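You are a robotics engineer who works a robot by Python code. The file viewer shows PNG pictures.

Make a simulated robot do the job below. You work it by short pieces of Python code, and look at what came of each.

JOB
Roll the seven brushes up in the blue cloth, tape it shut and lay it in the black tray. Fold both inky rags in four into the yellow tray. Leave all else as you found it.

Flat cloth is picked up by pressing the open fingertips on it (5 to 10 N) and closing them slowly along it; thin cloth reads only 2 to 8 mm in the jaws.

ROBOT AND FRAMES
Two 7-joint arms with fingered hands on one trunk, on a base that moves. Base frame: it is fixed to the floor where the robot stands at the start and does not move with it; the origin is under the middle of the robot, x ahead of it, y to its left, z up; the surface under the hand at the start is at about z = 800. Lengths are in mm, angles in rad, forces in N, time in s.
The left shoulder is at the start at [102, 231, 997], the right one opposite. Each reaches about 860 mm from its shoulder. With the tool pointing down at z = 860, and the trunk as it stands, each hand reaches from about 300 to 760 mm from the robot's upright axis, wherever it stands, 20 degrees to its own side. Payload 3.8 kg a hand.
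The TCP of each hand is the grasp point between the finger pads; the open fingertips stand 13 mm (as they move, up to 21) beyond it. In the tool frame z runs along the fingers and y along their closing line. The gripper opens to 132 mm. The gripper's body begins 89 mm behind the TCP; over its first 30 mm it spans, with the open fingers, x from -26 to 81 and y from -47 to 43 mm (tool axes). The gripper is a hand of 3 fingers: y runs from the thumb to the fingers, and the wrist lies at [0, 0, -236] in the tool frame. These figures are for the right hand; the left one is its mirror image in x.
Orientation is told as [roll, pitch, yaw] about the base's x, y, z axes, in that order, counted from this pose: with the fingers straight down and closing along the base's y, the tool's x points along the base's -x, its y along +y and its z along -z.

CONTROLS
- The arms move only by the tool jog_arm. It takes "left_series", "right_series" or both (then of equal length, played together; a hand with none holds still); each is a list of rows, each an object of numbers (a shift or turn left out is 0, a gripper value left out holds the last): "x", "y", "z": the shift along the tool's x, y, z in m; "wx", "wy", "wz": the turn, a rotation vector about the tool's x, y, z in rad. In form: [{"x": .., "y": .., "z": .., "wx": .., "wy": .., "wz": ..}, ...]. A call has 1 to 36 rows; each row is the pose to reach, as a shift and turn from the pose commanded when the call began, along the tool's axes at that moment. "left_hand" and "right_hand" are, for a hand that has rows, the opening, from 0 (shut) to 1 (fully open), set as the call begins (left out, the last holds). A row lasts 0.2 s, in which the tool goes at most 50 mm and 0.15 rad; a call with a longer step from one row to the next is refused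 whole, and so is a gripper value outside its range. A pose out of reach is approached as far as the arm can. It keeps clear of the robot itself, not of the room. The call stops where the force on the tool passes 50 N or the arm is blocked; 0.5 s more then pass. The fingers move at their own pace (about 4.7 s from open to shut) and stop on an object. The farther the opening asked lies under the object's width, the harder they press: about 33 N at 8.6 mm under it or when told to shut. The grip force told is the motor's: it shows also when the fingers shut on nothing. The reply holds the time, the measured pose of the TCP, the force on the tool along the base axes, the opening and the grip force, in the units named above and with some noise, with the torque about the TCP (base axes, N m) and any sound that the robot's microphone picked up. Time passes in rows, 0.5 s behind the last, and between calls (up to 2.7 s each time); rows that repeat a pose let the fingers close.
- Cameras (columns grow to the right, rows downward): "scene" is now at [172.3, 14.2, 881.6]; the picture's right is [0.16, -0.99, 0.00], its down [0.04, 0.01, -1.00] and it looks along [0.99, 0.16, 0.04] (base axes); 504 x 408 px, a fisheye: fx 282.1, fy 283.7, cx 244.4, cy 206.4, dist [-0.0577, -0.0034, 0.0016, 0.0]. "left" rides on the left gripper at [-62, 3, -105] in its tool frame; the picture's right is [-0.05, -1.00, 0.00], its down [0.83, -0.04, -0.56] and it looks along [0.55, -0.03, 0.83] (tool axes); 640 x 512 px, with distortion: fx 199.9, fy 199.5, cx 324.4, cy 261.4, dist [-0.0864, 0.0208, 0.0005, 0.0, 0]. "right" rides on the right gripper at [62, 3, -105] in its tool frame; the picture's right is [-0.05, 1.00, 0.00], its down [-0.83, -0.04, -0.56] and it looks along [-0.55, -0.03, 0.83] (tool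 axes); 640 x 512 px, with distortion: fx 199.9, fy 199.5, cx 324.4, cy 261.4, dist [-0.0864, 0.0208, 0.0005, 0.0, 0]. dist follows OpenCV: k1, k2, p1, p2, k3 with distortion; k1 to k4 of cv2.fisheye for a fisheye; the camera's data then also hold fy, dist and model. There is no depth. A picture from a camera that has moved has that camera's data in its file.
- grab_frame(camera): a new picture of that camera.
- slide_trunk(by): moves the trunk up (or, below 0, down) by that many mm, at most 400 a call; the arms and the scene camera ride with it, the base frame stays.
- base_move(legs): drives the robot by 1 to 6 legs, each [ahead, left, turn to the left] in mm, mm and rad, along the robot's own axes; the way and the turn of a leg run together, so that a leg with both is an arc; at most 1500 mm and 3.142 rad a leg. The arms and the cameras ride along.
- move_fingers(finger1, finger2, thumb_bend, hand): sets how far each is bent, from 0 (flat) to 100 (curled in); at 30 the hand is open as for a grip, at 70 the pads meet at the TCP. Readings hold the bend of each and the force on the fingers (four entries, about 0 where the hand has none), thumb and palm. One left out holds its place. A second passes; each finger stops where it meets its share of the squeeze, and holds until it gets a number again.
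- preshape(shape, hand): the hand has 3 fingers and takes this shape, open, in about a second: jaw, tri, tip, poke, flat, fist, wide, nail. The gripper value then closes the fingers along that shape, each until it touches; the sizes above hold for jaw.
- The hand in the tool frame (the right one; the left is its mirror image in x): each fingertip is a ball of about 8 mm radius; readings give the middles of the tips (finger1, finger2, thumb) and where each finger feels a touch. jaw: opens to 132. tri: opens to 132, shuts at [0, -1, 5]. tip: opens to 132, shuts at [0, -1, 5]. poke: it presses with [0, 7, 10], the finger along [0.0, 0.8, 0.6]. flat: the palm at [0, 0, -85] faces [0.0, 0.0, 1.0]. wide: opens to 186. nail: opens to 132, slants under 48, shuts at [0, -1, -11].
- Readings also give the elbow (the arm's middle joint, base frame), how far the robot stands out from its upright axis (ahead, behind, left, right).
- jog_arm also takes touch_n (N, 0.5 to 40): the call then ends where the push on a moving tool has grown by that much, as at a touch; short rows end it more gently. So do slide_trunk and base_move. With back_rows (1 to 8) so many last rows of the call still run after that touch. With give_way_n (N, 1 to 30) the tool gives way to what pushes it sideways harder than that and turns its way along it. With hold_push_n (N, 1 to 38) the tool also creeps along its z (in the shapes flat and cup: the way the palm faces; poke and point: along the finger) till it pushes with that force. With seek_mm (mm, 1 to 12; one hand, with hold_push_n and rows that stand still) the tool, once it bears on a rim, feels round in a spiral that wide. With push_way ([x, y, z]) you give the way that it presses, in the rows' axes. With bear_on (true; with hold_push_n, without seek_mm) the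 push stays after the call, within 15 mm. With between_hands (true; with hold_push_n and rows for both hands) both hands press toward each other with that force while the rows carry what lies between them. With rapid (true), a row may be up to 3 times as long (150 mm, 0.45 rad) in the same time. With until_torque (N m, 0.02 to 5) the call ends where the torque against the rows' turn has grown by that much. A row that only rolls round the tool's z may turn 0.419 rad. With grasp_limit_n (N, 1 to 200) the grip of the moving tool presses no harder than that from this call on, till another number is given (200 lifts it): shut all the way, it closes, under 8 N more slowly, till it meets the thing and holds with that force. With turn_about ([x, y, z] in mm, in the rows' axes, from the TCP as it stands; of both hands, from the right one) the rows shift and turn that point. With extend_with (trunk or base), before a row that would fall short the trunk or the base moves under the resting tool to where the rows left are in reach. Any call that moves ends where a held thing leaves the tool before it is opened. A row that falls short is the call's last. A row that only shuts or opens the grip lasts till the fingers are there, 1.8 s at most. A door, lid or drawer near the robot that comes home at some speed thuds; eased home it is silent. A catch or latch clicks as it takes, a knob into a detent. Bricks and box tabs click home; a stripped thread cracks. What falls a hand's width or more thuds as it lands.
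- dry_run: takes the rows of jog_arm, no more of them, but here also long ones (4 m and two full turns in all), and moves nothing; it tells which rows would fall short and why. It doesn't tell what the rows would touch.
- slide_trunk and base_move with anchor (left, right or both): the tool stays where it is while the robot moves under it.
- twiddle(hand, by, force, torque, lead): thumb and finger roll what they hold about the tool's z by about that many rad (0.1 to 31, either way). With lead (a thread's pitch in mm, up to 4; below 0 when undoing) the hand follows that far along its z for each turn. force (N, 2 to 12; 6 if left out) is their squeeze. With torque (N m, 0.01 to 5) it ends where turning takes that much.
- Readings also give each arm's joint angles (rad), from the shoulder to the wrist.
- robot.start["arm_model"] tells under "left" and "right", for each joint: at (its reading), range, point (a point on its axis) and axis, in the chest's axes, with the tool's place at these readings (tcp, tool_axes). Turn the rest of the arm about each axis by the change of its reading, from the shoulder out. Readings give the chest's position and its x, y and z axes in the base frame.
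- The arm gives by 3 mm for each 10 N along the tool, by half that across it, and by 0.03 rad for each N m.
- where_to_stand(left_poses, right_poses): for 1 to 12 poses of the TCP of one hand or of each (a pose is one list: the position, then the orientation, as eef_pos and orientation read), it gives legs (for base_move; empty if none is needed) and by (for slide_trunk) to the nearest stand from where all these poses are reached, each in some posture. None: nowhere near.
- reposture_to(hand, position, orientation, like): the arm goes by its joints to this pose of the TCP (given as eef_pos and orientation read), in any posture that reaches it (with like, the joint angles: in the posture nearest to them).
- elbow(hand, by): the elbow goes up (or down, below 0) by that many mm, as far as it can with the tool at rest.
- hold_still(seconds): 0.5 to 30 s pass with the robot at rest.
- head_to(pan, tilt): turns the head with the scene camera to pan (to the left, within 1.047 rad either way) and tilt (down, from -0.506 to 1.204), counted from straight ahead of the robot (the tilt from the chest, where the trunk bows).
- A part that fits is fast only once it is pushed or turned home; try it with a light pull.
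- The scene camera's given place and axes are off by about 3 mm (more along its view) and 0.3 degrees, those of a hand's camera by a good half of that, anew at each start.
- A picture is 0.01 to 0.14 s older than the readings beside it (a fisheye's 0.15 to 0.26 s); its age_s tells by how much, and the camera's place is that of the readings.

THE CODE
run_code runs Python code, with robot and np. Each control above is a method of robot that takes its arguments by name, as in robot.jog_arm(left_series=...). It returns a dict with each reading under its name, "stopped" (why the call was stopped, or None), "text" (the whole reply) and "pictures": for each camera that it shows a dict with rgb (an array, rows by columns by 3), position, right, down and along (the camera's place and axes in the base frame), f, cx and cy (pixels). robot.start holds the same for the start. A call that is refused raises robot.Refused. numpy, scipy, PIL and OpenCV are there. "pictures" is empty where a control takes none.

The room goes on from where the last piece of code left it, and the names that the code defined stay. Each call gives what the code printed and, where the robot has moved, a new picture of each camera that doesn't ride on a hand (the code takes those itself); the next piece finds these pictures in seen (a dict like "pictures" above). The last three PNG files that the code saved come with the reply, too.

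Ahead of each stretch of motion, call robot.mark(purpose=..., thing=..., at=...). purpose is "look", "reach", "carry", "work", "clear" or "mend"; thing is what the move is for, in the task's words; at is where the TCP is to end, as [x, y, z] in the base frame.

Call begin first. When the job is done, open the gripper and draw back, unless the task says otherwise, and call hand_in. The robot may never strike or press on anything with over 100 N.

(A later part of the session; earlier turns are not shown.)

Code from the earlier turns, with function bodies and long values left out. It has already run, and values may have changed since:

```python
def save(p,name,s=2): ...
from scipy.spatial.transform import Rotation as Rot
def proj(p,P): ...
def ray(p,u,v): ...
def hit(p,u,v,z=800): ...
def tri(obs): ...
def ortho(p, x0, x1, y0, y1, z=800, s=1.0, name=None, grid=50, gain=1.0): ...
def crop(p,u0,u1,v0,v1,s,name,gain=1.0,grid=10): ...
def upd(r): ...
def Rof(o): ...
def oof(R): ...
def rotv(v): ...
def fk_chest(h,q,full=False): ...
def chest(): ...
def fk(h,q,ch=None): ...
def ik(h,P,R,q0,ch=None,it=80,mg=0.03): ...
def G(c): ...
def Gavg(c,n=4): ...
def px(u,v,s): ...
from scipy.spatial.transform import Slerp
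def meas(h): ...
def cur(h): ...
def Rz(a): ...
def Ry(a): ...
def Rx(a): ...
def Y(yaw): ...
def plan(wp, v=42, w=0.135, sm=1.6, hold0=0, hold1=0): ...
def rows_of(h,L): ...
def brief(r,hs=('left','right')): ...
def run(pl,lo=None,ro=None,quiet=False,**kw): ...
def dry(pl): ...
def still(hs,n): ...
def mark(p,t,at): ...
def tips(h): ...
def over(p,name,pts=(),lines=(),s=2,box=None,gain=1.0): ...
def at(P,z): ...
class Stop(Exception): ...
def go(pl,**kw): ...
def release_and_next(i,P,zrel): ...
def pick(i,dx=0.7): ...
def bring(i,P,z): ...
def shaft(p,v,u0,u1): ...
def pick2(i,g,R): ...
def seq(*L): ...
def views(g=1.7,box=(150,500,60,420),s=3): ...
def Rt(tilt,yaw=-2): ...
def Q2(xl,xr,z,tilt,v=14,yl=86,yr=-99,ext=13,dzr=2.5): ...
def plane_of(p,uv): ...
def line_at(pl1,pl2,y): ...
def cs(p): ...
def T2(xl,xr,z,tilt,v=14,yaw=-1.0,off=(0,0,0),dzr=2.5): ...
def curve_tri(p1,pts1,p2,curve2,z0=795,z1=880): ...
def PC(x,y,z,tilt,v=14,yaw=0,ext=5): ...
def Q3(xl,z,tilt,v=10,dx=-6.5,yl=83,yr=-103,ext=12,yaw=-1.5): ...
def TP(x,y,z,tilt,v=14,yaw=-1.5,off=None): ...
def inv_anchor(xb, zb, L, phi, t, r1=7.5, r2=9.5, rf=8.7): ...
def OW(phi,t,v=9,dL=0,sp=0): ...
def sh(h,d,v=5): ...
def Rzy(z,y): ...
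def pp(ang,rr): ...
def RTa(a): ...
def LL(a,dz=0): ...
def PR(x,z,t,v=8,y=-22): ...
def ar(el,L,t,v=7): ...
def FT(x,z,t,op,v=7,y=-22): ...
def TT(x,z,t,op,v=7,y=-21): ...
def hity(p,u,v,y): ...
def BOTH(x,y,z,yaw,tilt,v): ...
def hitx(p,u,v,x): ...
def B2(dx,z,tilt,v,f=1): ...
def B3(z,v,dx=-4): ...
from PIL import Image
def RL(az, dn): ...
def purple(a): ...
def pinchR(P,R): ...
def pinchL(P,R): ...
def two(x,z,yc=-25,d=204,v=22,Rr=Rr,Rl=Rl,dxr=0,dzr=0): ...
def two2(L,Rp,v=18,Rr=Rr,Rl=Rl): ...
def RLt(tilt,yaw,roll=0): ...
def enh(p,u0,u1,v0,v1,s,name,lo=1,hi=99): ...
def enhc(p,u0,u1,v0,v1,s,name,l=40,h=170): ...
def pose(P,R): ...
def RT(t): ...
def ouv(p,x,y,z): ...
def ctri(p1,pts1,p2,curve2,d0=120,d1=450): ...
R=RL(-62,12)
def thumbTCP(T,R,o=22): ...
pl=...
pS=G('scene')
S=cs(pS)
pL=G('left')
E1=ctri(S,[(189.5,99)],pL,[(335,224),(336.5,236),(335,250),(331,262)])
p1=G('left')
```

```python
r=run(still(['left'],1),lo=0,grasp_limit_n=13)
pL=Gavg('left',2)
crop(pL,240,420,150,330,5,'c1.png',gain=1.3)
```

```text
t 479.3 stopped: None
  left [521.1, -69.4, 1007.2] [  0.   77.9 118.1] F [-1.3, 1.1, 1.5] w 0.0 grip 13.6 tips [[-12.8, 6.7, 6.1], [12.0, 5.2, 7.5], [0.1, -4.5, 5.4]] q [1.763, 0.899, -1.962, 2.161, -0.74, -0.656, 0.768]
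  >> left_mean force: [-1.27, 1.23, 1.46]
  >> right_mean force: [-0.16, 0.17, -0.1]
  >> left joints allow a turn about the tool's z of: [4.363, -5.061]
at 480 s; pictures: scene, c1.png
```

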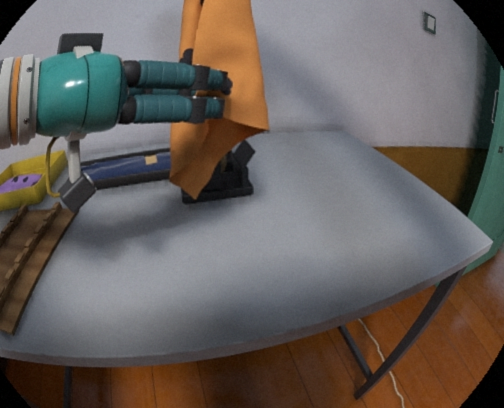

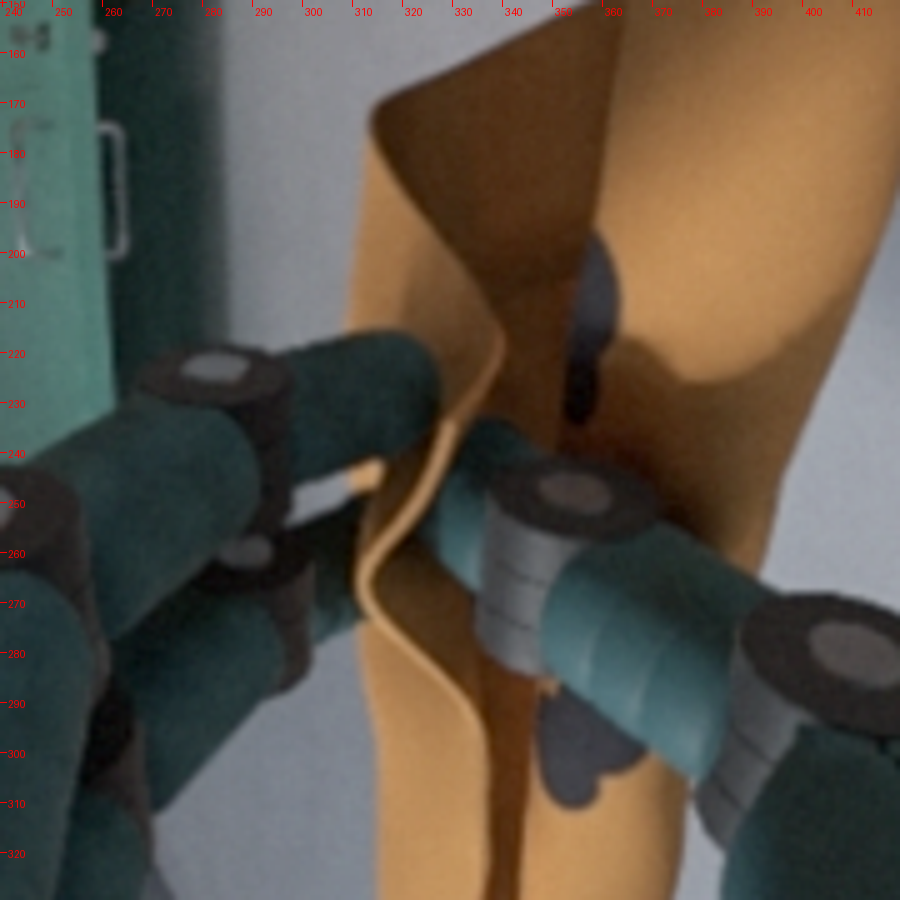

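```python
oR=np.array([3,0,6.]); oL=np.array([0,0,6.])
def pin(h,PR=None):
    P,R=PR or cur(h); return P+R@(oR if h=='right' else oL)
a0=pin('right'); b0=pin('left'); print(a0,b0,np.linalg.norm(a0-b0))
m0=(a0+b0)/2; m1=np.array([385,-40,1125.])
u0=(b0-a0)/np.linalg.norm(b0-a0); u1=np.array([0,1.,0])
RrO=Rx(22)@Y(-190); print(RrO[:,2].round(2))
RlO=Rz(10)@RL(-90,93)
slL=Slerp([0,1],Rot.from_matrix([cur('left')[1],RlO])); slR=Slerp([0,1],Rot.from_matrix([cur('right')[1],RrO]))
wr=[];wl=[]
for t in (0.2,0.4,0.6,0.8,1.0):
    u=np.sin((1-t)*np.pi/2)*u0+np.sin(t*np.pi/2)*u1; u/=np.linalg.norm(u)
    d=np.interp(t,[0,.3,.8,1],[231,214,210,214]); m=m0+(m1-m0)*np.array([t,t,min(1,2*t)])
    Rr_=slR(t).as_matrix(); Rl_=slL(t).as_matrix()
    wr.append((m-u*d/2-Rr_@oR,Rr_)); wl.append((m+u*d/2-Rl_@oL,Rl_))
pl=plan({'right':wr,'left':wl},v=28,w=0.12,sm=4.7)
print(np.array([np.linalg.norm(pin('right',a)-pin('left',b)) for a,b in zip(pl['right'],pl['left'])]).round())
r=dry(pl)
```

```text
[ 561.12381978  -82.21844844 1234.        ] [ 524.49357792  -75.05568052 1005.58417662] 231.44517327841945
[ 0.    0.37 -0.93]
[230. 227. 224. 219. 215. 212. 210. 208. 207. 206. 206. 206. 207. 210.
 212. 213. 214.]
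dry 17 rows: every row is in reach
left fingertips at the last pose, as now bent (base frame): [[377.0, 78.0, 1126.0], [382.0, 55.0, 1123.0], [390.0, 68.0, 1126.0]]
right fingertips at the last pose, as now bent (base frame): [[394.0, -152.0, 1122.0], [371.0, -146.0, 1127.0], [384.0, -140.0, 1129.0]]
at 480 s; pictures: scene
```

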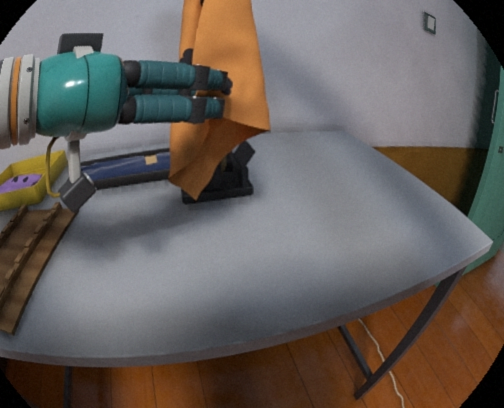

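```python
mark('work','orange inky rag',pl['left'][-1][0])
r=go(pl)
pS=G('scene'); pR=G('right'); pL=G('left'); S=cs(pS)
Image.fromarray(pL['rgb']).resize((960,768)).save('l.png')
Image.fromarray(pS['rgb']).resize((1008,816)).save('s.png')
Image.fromarray(pR['rgb']).resize((960,768)).save('r.png')
```

```text
t 483.8 stopped: None
  right [382.2, -148.7, 1130.9] [-21.5  -3.7 170.8] F [0.0, 0.8, -0.4] w 0.0 grip 12.5 tips [[11.8, 5.1, 7.4], [-11.5, -0.4, 3.8], [-0.2, -6.7, 5.1]] q [2.337, 1.559, -1.726, 2.285, 2.309, -1.166, 2.808]
  left [384.8, 66.8, 1131.1] [  0.   -2.8 100.1] F [-0.3, 0.0, -0.3] w 0.0 grip 12.8 tips [[-12.5, 5.6, 5.5], [12.0, 5.2, 7.5], [0.1, -4.5, 5.4]] q [2.911, 0.794, -2.265, 2.056, -0.497, 1.059, 1.201]
  >> left joints allow a turn about the tool's z of: [4.887, -1.745]
  >> right joints allow a turn about the tool's z of: [0.175, -5.934]
at 484 s; pictures: scene, l.png, s.png, r.png
```

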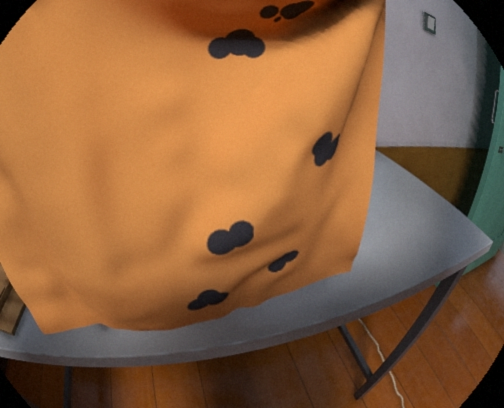

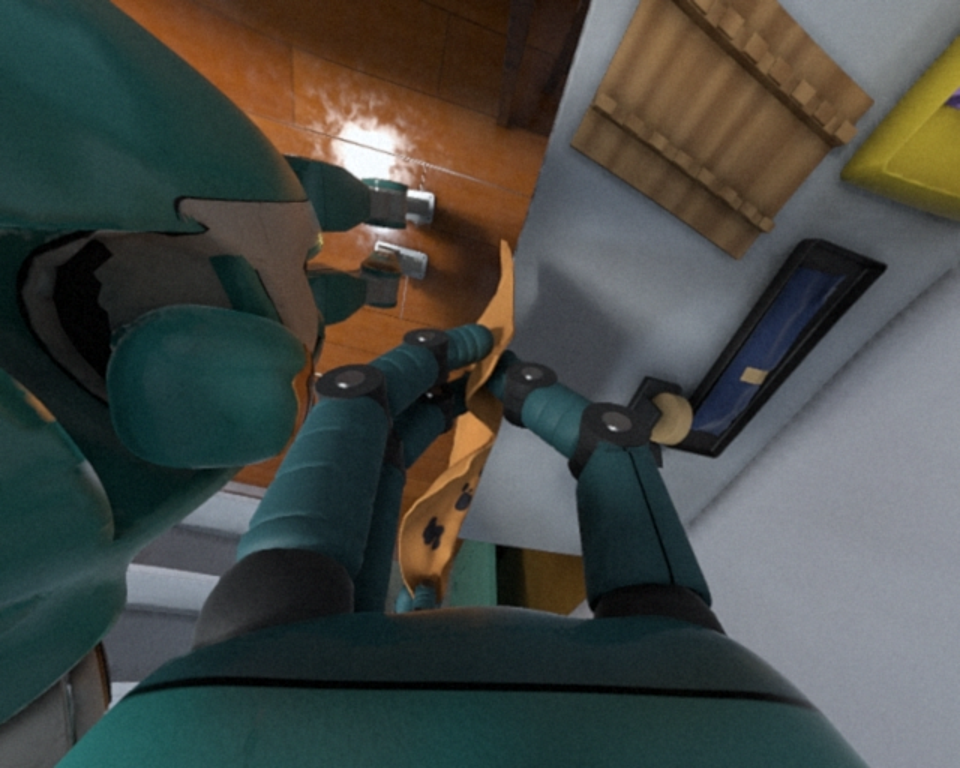

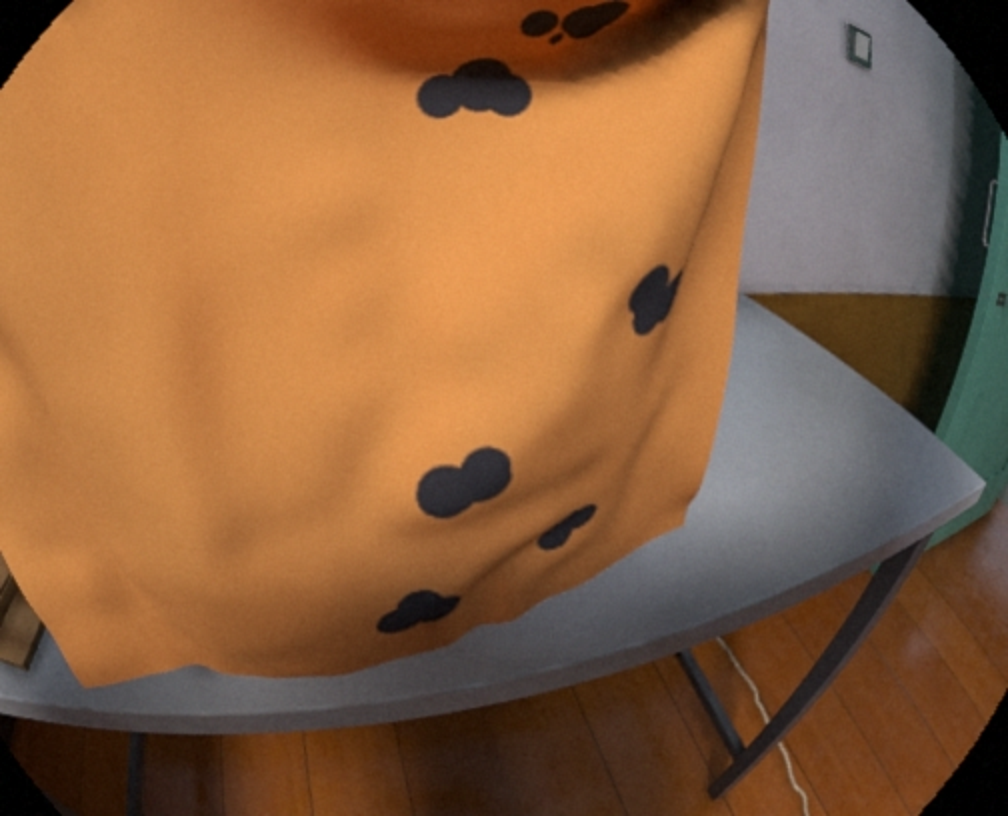

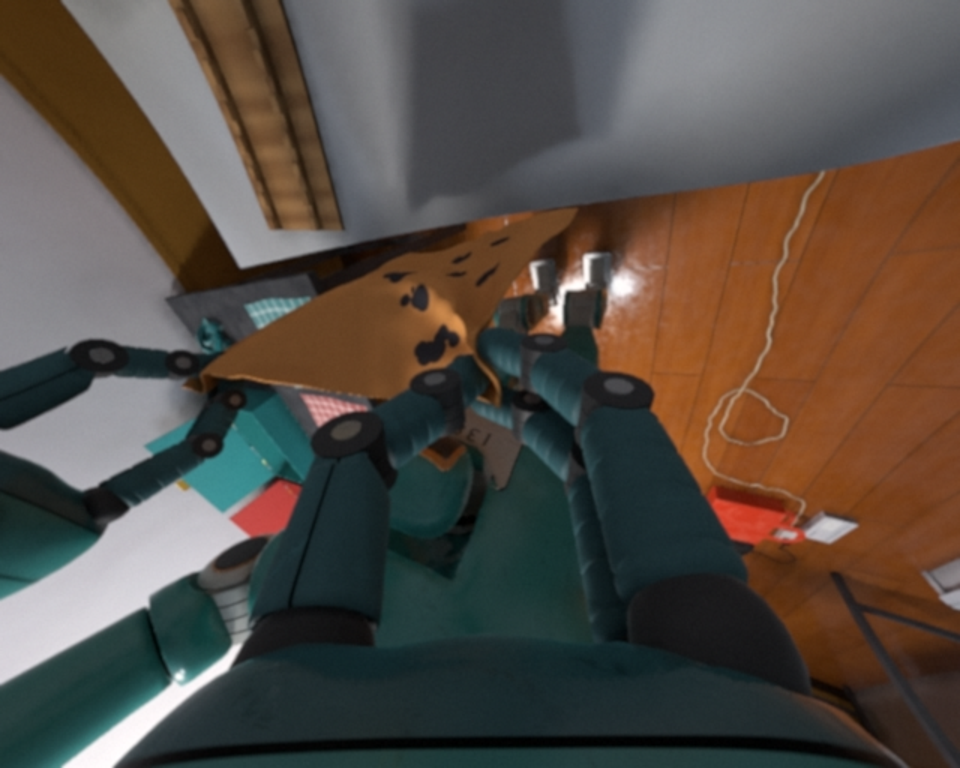

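```python
pS=G('scene'); pR=G('right'); pL=G('left'); S=cs(pS)
crop(pS,0,420,200,380,3,'c2.png',gain=1.1,grid=20)
crop(pL,290,380,140,260,7,'c1.png',gain=1.1)
crop(pR,240,420,110,260,6,'c3.png',gain=1.1)
```

```text
at 486 s; pictures: c2.png, c1.png, c3.png
```

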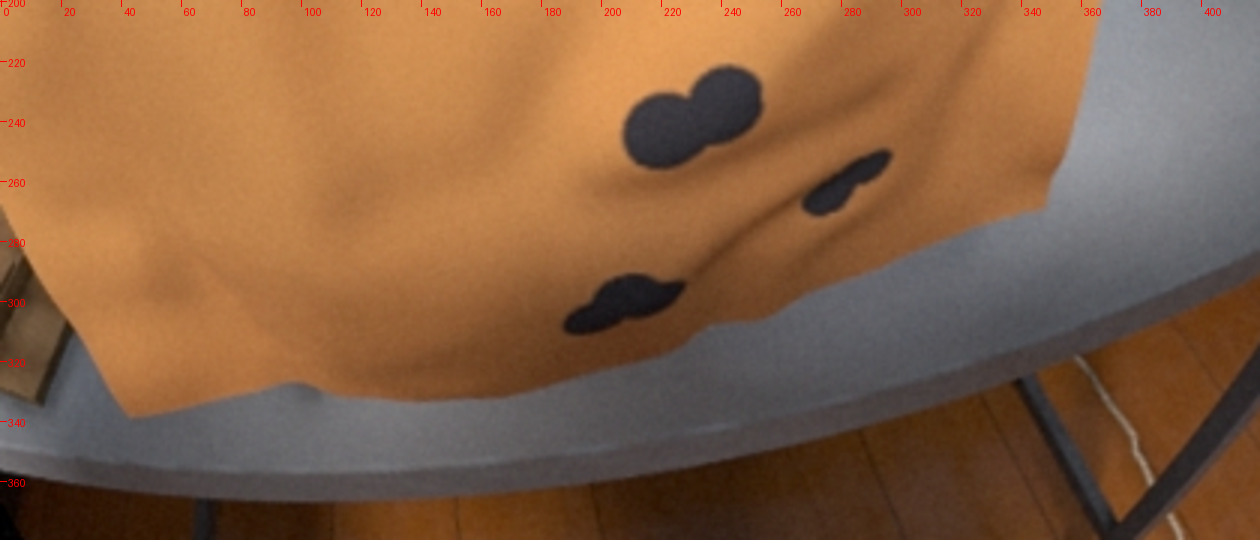

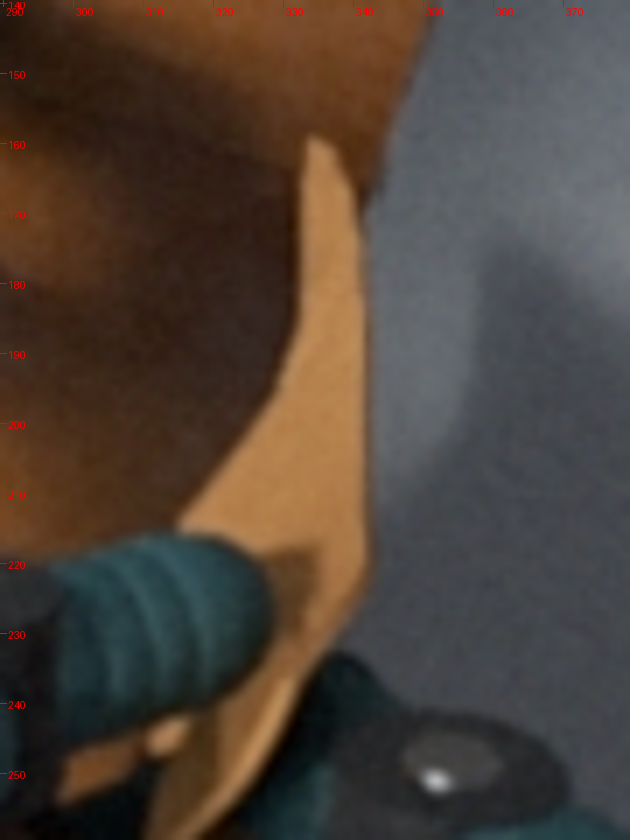

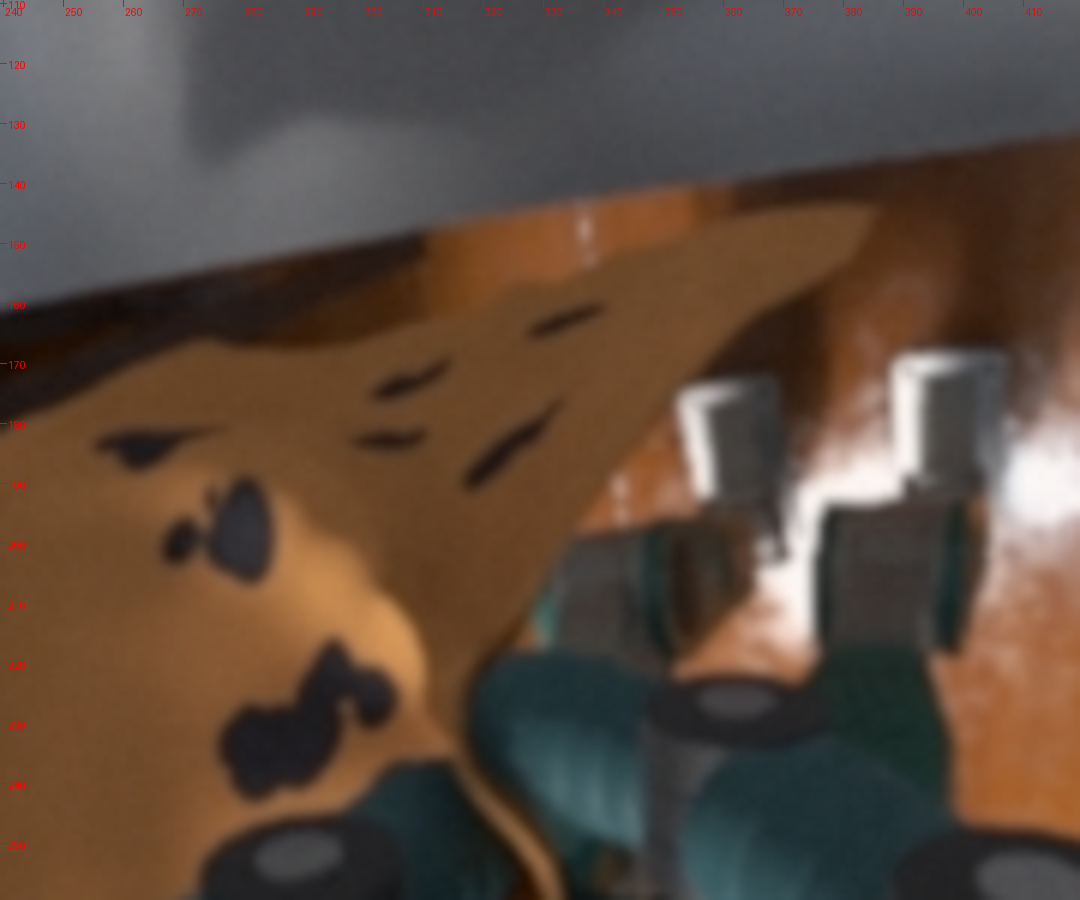

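```python
print('H',tri([(S,43,338),(pL,334,158.5)]))
print('E',tri([(S,348,269),(pR,386,143.5)]))
for uv in [(98,327),(140,333),(200,324),(260,303),(320,276)]: print(uv,hit(S,*uv,858).round())
def tw(L,Rp,v=20,Rl_=None,Rr_=None):
    Rl_=RlO if Rl_ is None else Rl_; Rr_=RrO if Rr_ is None else Rr_
    return {'right':(np.array(Rp,float)+[0,0,2]-Rr_@oR,Rr_,v),'left':(np.array(L,float)-Rl_@oL,Rl_,v)}
W=[((370,67,1075),(368,-147,1075)),((372,67,1022),(370,-147,1022)),((455,67,1005),(455,-147,1005)),((580,67,960),(580,-147,960)),((648,67,930),(646,-147,930))]
pl=plan(seq(*[tw(*w,v=v) for w,v in zip(W,(16,18,24,24,20))]),sm=2)
r=dry(pl)
```

```text
H (array([392.83326264, 106.21563259, 874.8415771 ]), array([0., 0.]))
E (array([ 405.94197708, -159.63815246,  878.96594637]), array([4.9, 4.9]))
(98, 327) [414.  59. 858.]
(140, 333) [403.  20. 858.]
(200, 324) [403. -30. 858.]
(260, 303) [410. -84. 858.]
(320, 276) [ 421. -148.  858.]
dry 22 rows: every row is in reach
left fingertips at the last pose, as now bent (base frame): [[641.0, 78.0, 932.0], [645.0, 55.0, 928.0], [653.0, 68.0, 931.0]]
right fingertips at the last pose, as now bent (base frame): [[654.0, -153.0, 928.0], [631.0, -146.0, 934.0], [645.0, -141.0, 935.0]]
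at 486 s; pictures: scene
```

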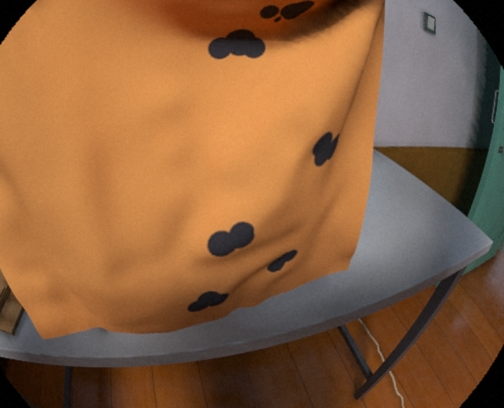

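```python
W=[((370,62,1060),(366,-152,1060)),((372,62,1005),(368,-152,1005)),((450,62,988),(450,-152,988)),((565,62,947),(567,-152,947)),((634,62,922),(636,-152,922))]
pl=plan(seq(*[tw(*w,v=v) for w,v in zip(W,(18,18,24,24,20))]),sm=2.5)
r=dry(pl)
mark('work','orange inky rag',pl['left'][-1][0])
if 'every row' in r['text']:
    r=go(pl)
    pS=Gavg('scene',3); S=cs(pS); pR=Gavg('right',3); pL=Gavg('left',3)
    ortho(S,400,700,-240,140,z=801,s=3,name='o1.png',gain=1.1)
    ortho(pR,420,660,-240,0,z=804,s=3,name='o2.png',gain=1.2)
    ortho(pL,420,660,-60,180,z=800,s=3,name='o3.png',gain=1.2)
```

```text
dry 22 rows: every row is in reach
left fingertips at the last pose, as now bent (base frame): [[627.0, 73.0, 924.0], [631.0, 50.0, 920.0], [639.0, 63.0, 923.0]]
right fingertips at the last pose, as now bent (base frame): [[644.0, -158.0, 920.0], [621.0, -150.0, 926.0], [635.0, -146.0, 927.0]]
t 490.8 stopped: None
  left [633.6, 61.7, 928.4] [  0.1  -3.1 100. ] F [-0.7, -0.4, -0.3] w 0.0 grip 13.1 tips [[-12.5, 5.6, 5.5], [12.0, 5.2, 7.5], [0.1, -4.5, 5.4]] q [2.039, 0.473, -2.096, 1.117, -0.888, 1.141, 0.956]
  right [633.0, -154.0, 929.7] [-21.5  -3.7 170.5] F [-0.2, 0.7, -0.4] w 0.0 grip 12.2 tips [[11.8, 5.1, 7.4], [-11.5, -0.4, 3.8], [-0.2, -6.7, 5.1]] q [1.77, 0.96, -1.78, 1.333, 2.243, -1.005, 2.232]
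  >> left joints allow a turn about the tool's z of: [4.014, -2.269]
  >> right joints allow a turn about the tool's z of: [1.047, -5.411]
at 491 s; pictures: scene, o1.png, o2.png, o3.png
```

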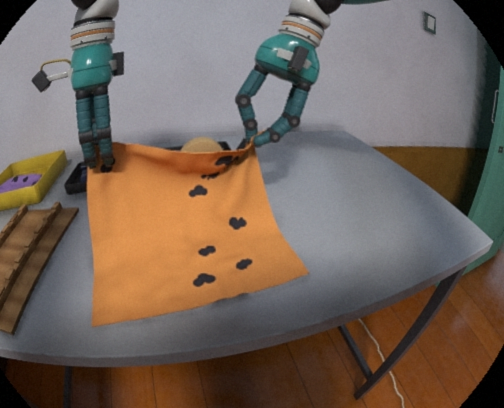

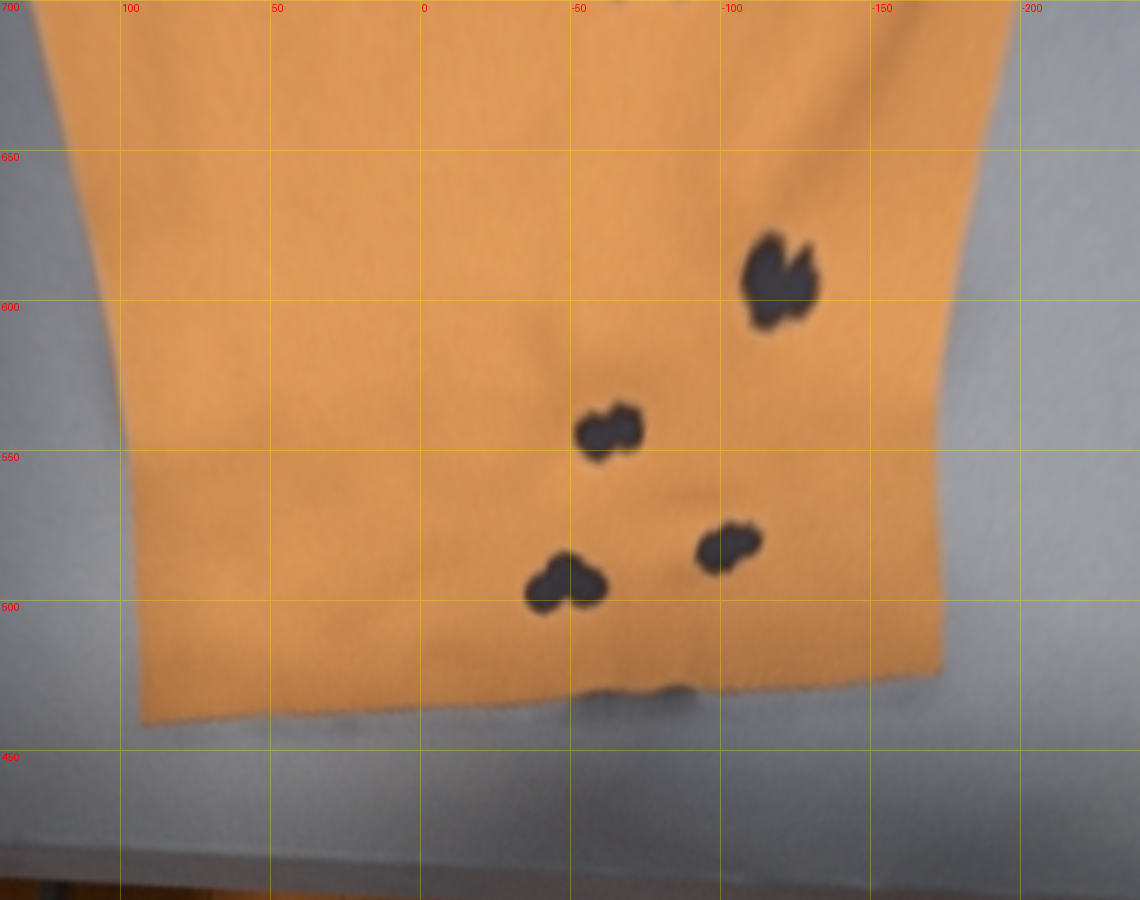

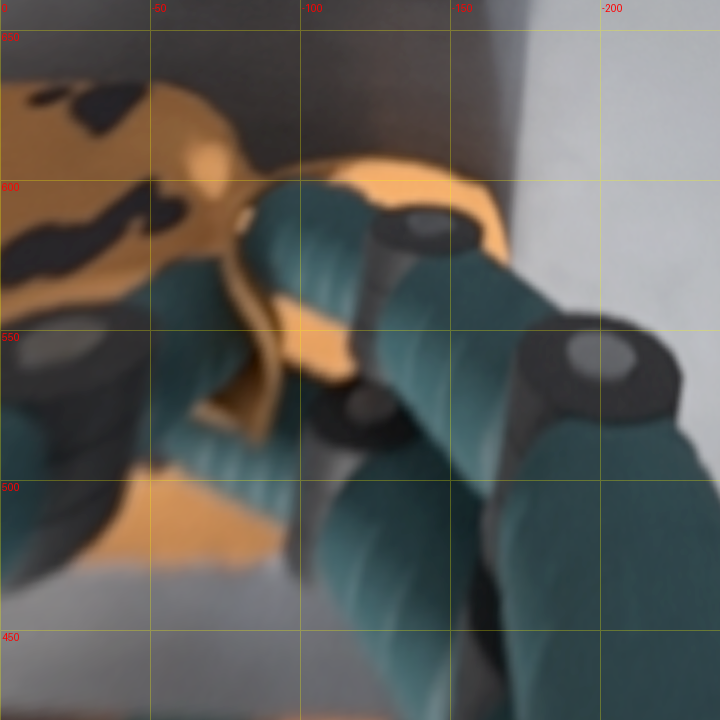

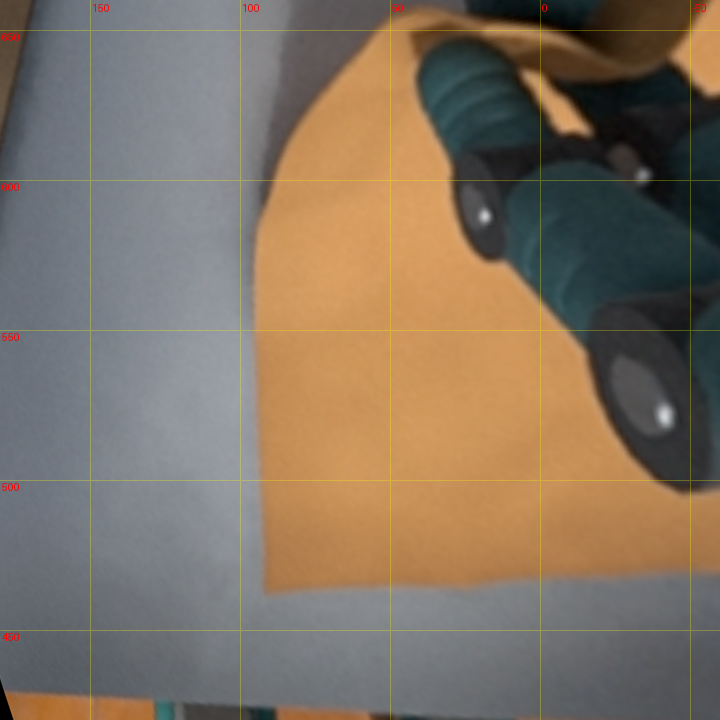

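```python
def RrT(t,yaw): return Rx(t)@Y(yaw)
W=[((572,66,898),(577,-149,898),RLt(-7,9,3),RrT(22,-186)),((515,70,862),(521,-146,862),RLt(-16,7,2),RrT(22,-181)),((488,73,838),(495,-143,838),RLt(-22,5,2),RrT(22,-178)),((490,73,820),(497,-143,821),RLt(-22,5,2),RrT(22,-178))]
pl=plan(seq(*[tw(a,b,v=v,Rl_=R1,Rr_=R2) for (a,b,R1,R2),v in zip(W,(22,22,16,10))]),sm=1.8)
r=dry(pl)
mark('work','orange inky rag',pl['left'][-1][0])
if 'every row' in r['text']:
    r=go(pl)
    pS=Gavg('scene',3); S=cs(pS); pR=Gavg('right',3); pL=Gavg('left',3)
    crop(pS,60,360,190,350,4,'c2.png',gain=1.0,grid=20)
    ortho(pR,420,660,-240,0,z=805,s=4,name='o2.png',gain=1.2,grid=20)
    ortho(pL,420,660,-60,180,z=801,s=4,name='o3.png',gain=1.2,grid=20)
```

```text
dry 13 rows: every row is in reach
left fingertips at the last pose, as now bent (base frame): [[484.0, 85.0, 819.0], [487.0, 61.0, 817.0], [494.0, 74.0, 823.0]]
right fingertips at the last pose, as now bent (base frame): [[506.0, -147.0, 820.0], [482.0, -144.0, 824.0], [494.0, -137.0, 826.0]]
t 494.2 stopped: None
  left [487.8, 72.6, 825.5] [-21.8  -1.7  95.7] F [-1.1, -0.1, -0.1] w 0.0 grip 13.1 tips [[-12.5, 5.6, 5.5], [12.0, 5.2, 7.5], [0.1, -4.5, 5.4]] q [2.079, 0.483, -2.241, 2.058, -2.087, 0.841, 2.32]
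  right [494.2, -145.7, 828.1] [ -22.     0.5 -178.4] F [-0.1, 0.5, 0.2] w 0.0 grip 12.9 tips [[11.8, 5.1, 7.4], [-11.5, -0.4, 3.8], [-0.2, -6.7, 5.1]] q [1.712, 1.096, -1.981, 1.904, 1.852, -0.576, 2.431]
  >> left joints allow a turn about the tool's z of: [5.76, -1.92]
  >> right joints allow a turn about the tool's z of: [1.222, -5.411]
at 494 s; pictures: scene, c2.png, o2.png, o3.png
```

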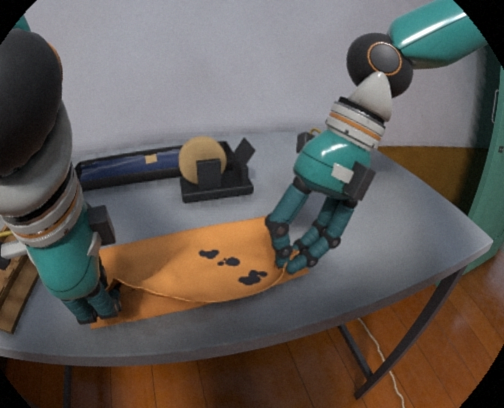

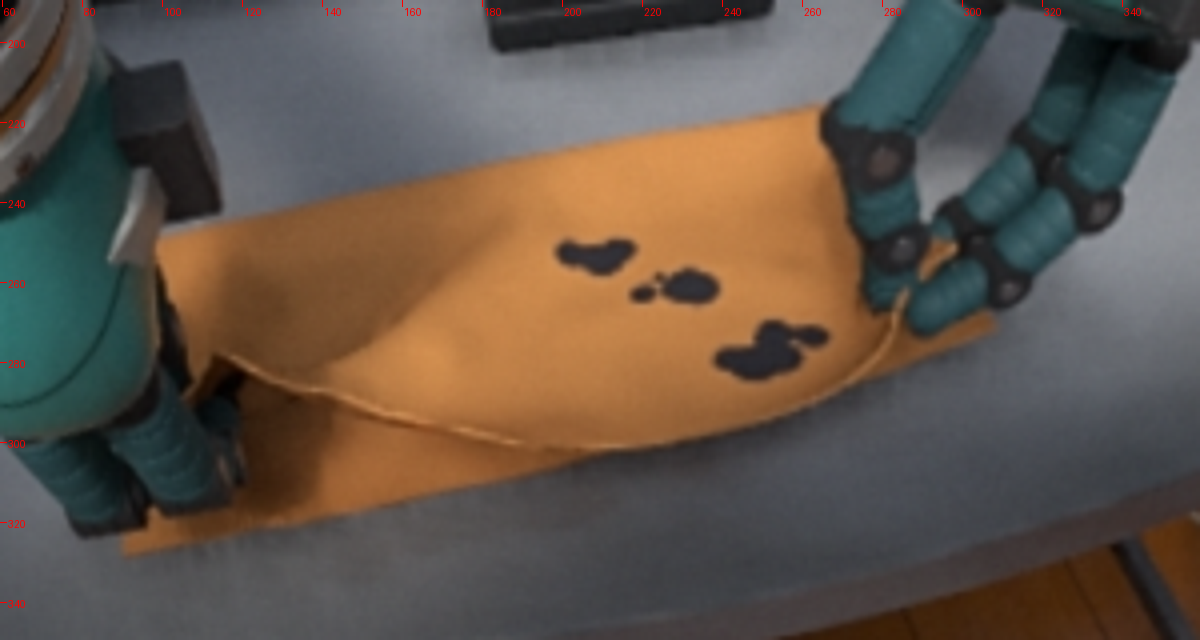

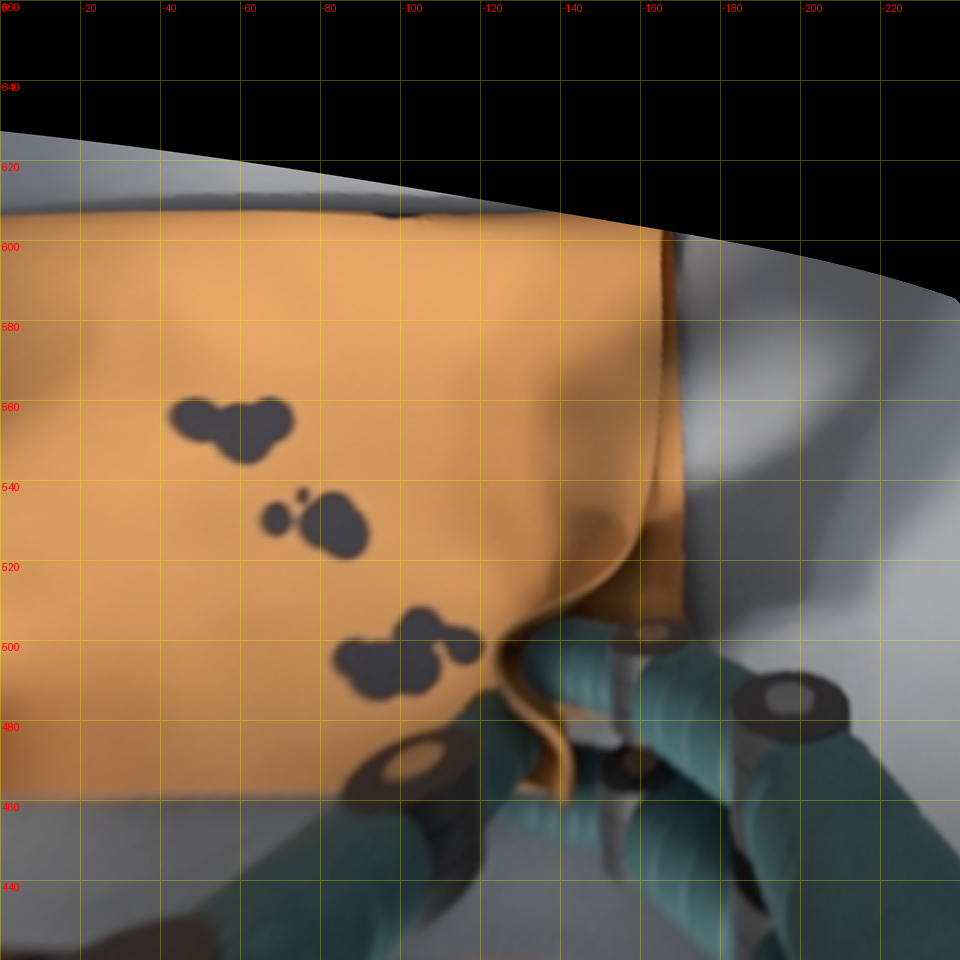

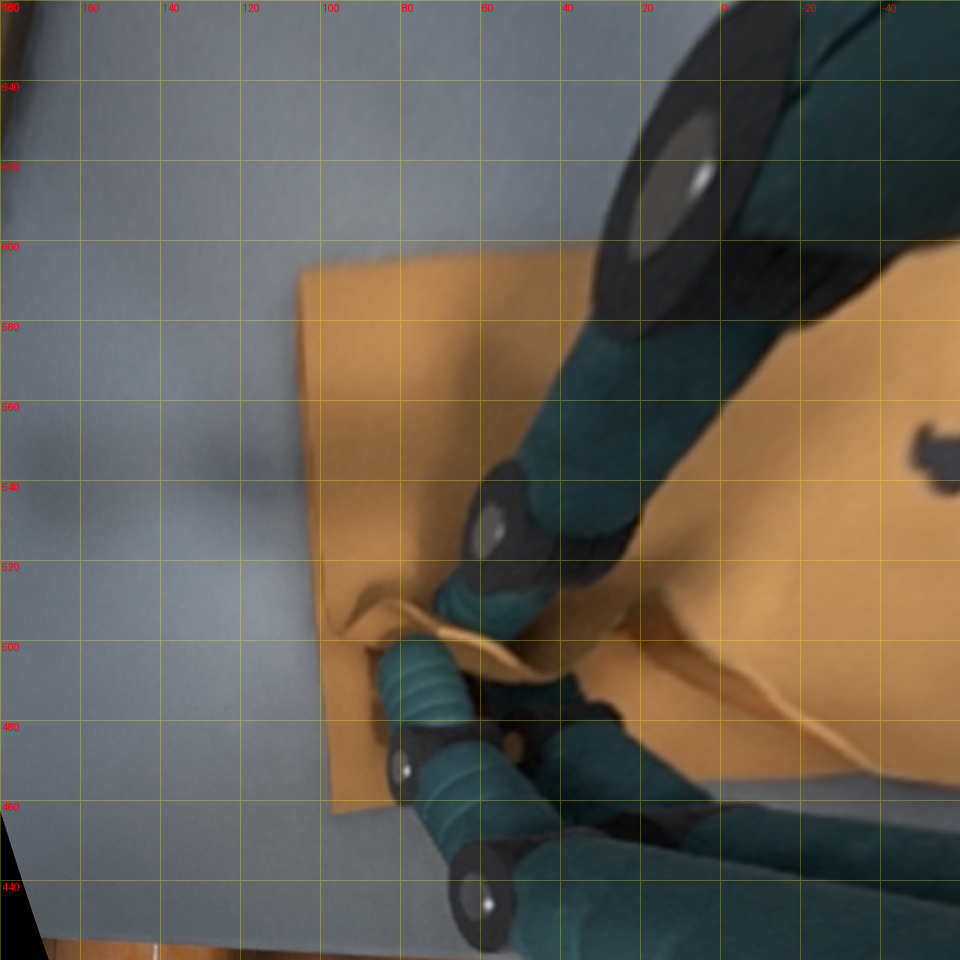

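```python
r=go(plan({'right':[sh('right',(9,-1,-2),5)],'left':[sh('left',(0,1,-2),5)]}),quiet=True)
mark('clear','orange inky rag',(505,55,890))
Pl,_=cur('left'); Pr,_=cur('right')
pl=plan({'left':[(Pl+[0,0,5],None,1.3),(Pl+[-3,0,26],None,10),(Pl+[20,-20,70],RLt(-12,20,0),22)],
         'right':[(Pr+[0,0,5],None,1.3),(Pr+[0,-5,26],None,10),(Pr+[0,-50,85],RrT(20,-168),26)]})
r=go(pl,lo=30,ro=30)
pS=Gavg('scene',4); S=cs(pS); pR=Gavg('right',3); pL=Gavg('left',3)
ortho(S,420,650,-220,130,z=803,s=3.4,name='o1.png',gain=1.0)
ortho(pR,420,640,-240,-20,z=806,s=4,name='o2.png',gain=1.2,grid=20)
ortho(pL,420,640,-40,180,z=802,s=4,name='o3.png',gain=1.2,grid=20)
```

```text
t 498.7 stopped: None
  left [507.0, 53.3, 893.8] [-11.9   0.1 110. ] F [-0.6, -0.2, -0.4] w 30.1 grip 0.0 tips [[-11.8, 22.8, 4.3], [11.9, 22.8, 6.0], [0.1, -23.3, 4.4]] q [2.176, 0.581, -2.124, 1.904, -1.492, 0.833, 1.988]
  right [503.0, -196.4, 911.2] [ -19.5    3.9 -168.9] F [-0.1, 0.7, -0.1] w 31.3 grip 0.0 tips [[12.5, 22.3, 5.5], [-11.7, 23.4, 5.4], [-0.1, -24.3, 4.3]] q [1.799, 1.304, -1.874, 1.946, 1.977, -0.826, 2.124]
  >> left joints allow a turn about the tool's z of: [4.887, -1.047]
  >> right joints allow a turn about the tool's z of: [1.396, -5.236]
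at 499 s; pictures: scene, o1.png, o2.png, o3.png
```

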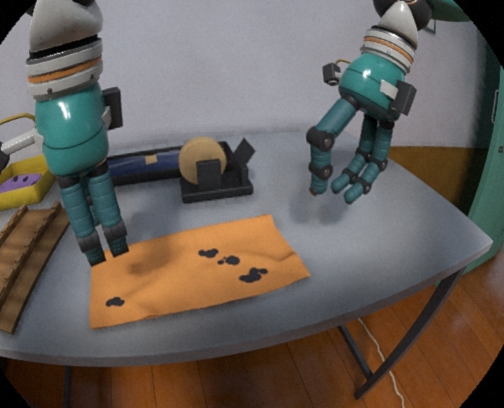

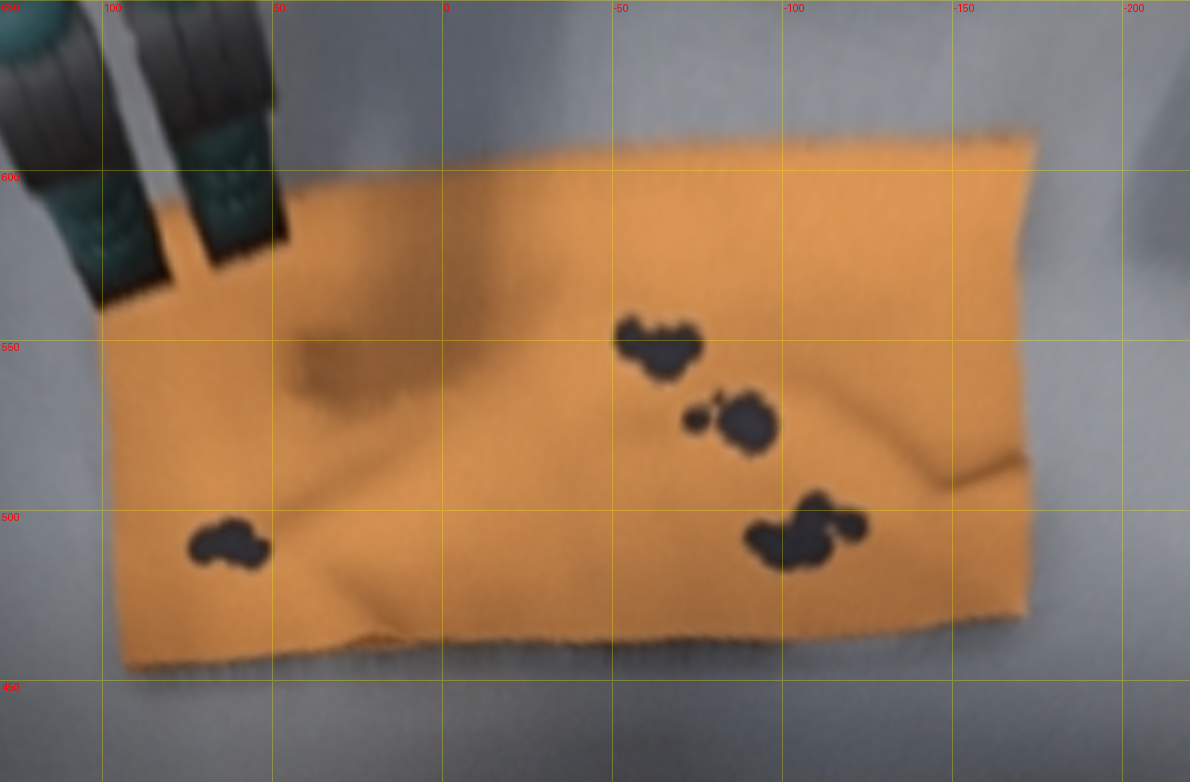

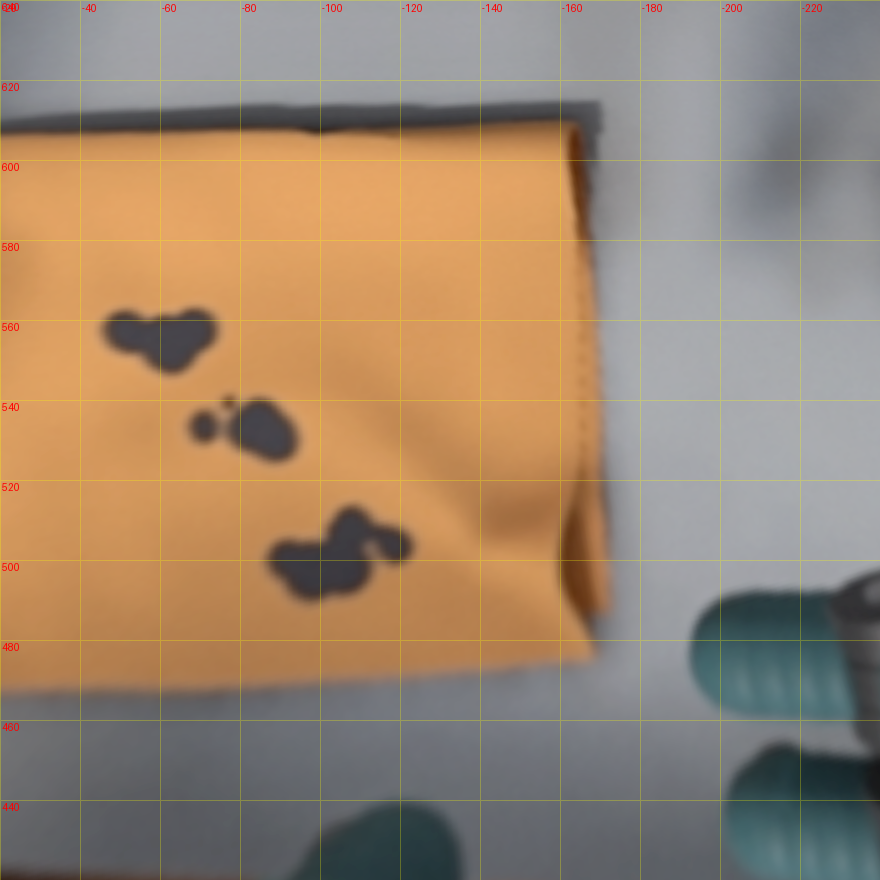

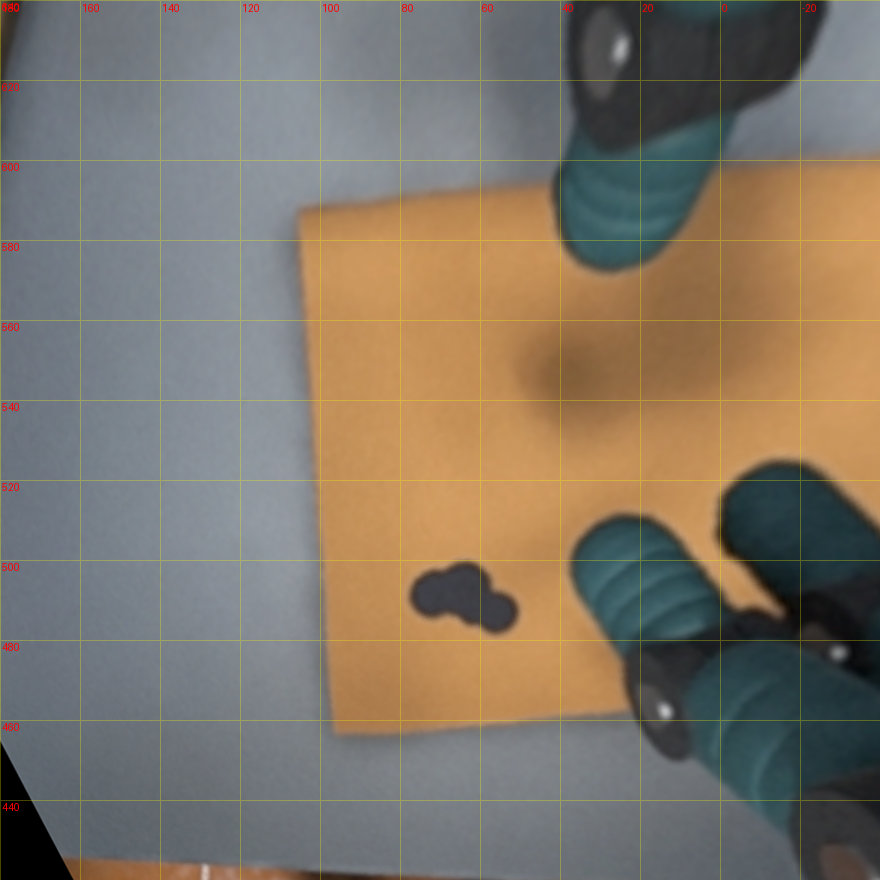

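```python
pl=plan({'left':[((530,-40,838),Y(183))],'right':[((440,-340,1000),RrT(12,-140))]},w=0.14)
r=dry(pl)
mark('reach','orange inky rag',(530,-40,814))
r=go(pl,lo=42,ro=70)
pL=Gavg('left',3)
ortho(pL,420,650,-220,130,z=802,s=3.4,name='o1.png',gain=1.1)
```

```text
dry 11 rows: every row is in reach
left fingertips at the last pose, as now bent (base frame): [[519.0, -63.0, 833.0], [543.0, -62.0, 833.0], [529.0, -16.0, 834.0]]
right fingertips at the last pose, as now bent (base frame): [[464.0, -349.0, 993.0], [446.0, -364.0, 990.0], [425.0, -321.0, 1000.0]]
t 501.3 stopped: None
  left [530.1, -40.2, 838.5] [   0.2   -0.2 -176.9] F [-0.4, -0.1, -0.5] w 41.5 grip 0.0 tips [[-12.7, 29.2, 4.8], [12.0, 28.8, 4.6], [0.4, -29.7, 3.7]] q [1.984, 0.312, -2.047, 1.382, -1.093, 0.89, 2.852]
  right [439.5, -339.8, 1000.1] [  -9.2    7.6 -140.5] F [-0.1, 0.5, -0.2] w 69.3 grip 0.1 tips [[11.6, 43.4, 4.8], [-11.1, 42.7, 5.7], [-0.1, -43.4, 4.4]] q [1.906, 1.773, -1.792, 2.082, 1.983, -1.229, 1.438]
  >> left joints allow a turn about the tool's z of: [5.934, -0.175]
  >> right joints allow a turn about the tool's z of: [1.571, -4.363]
at 501 s; pictures: scene, o1.png
```

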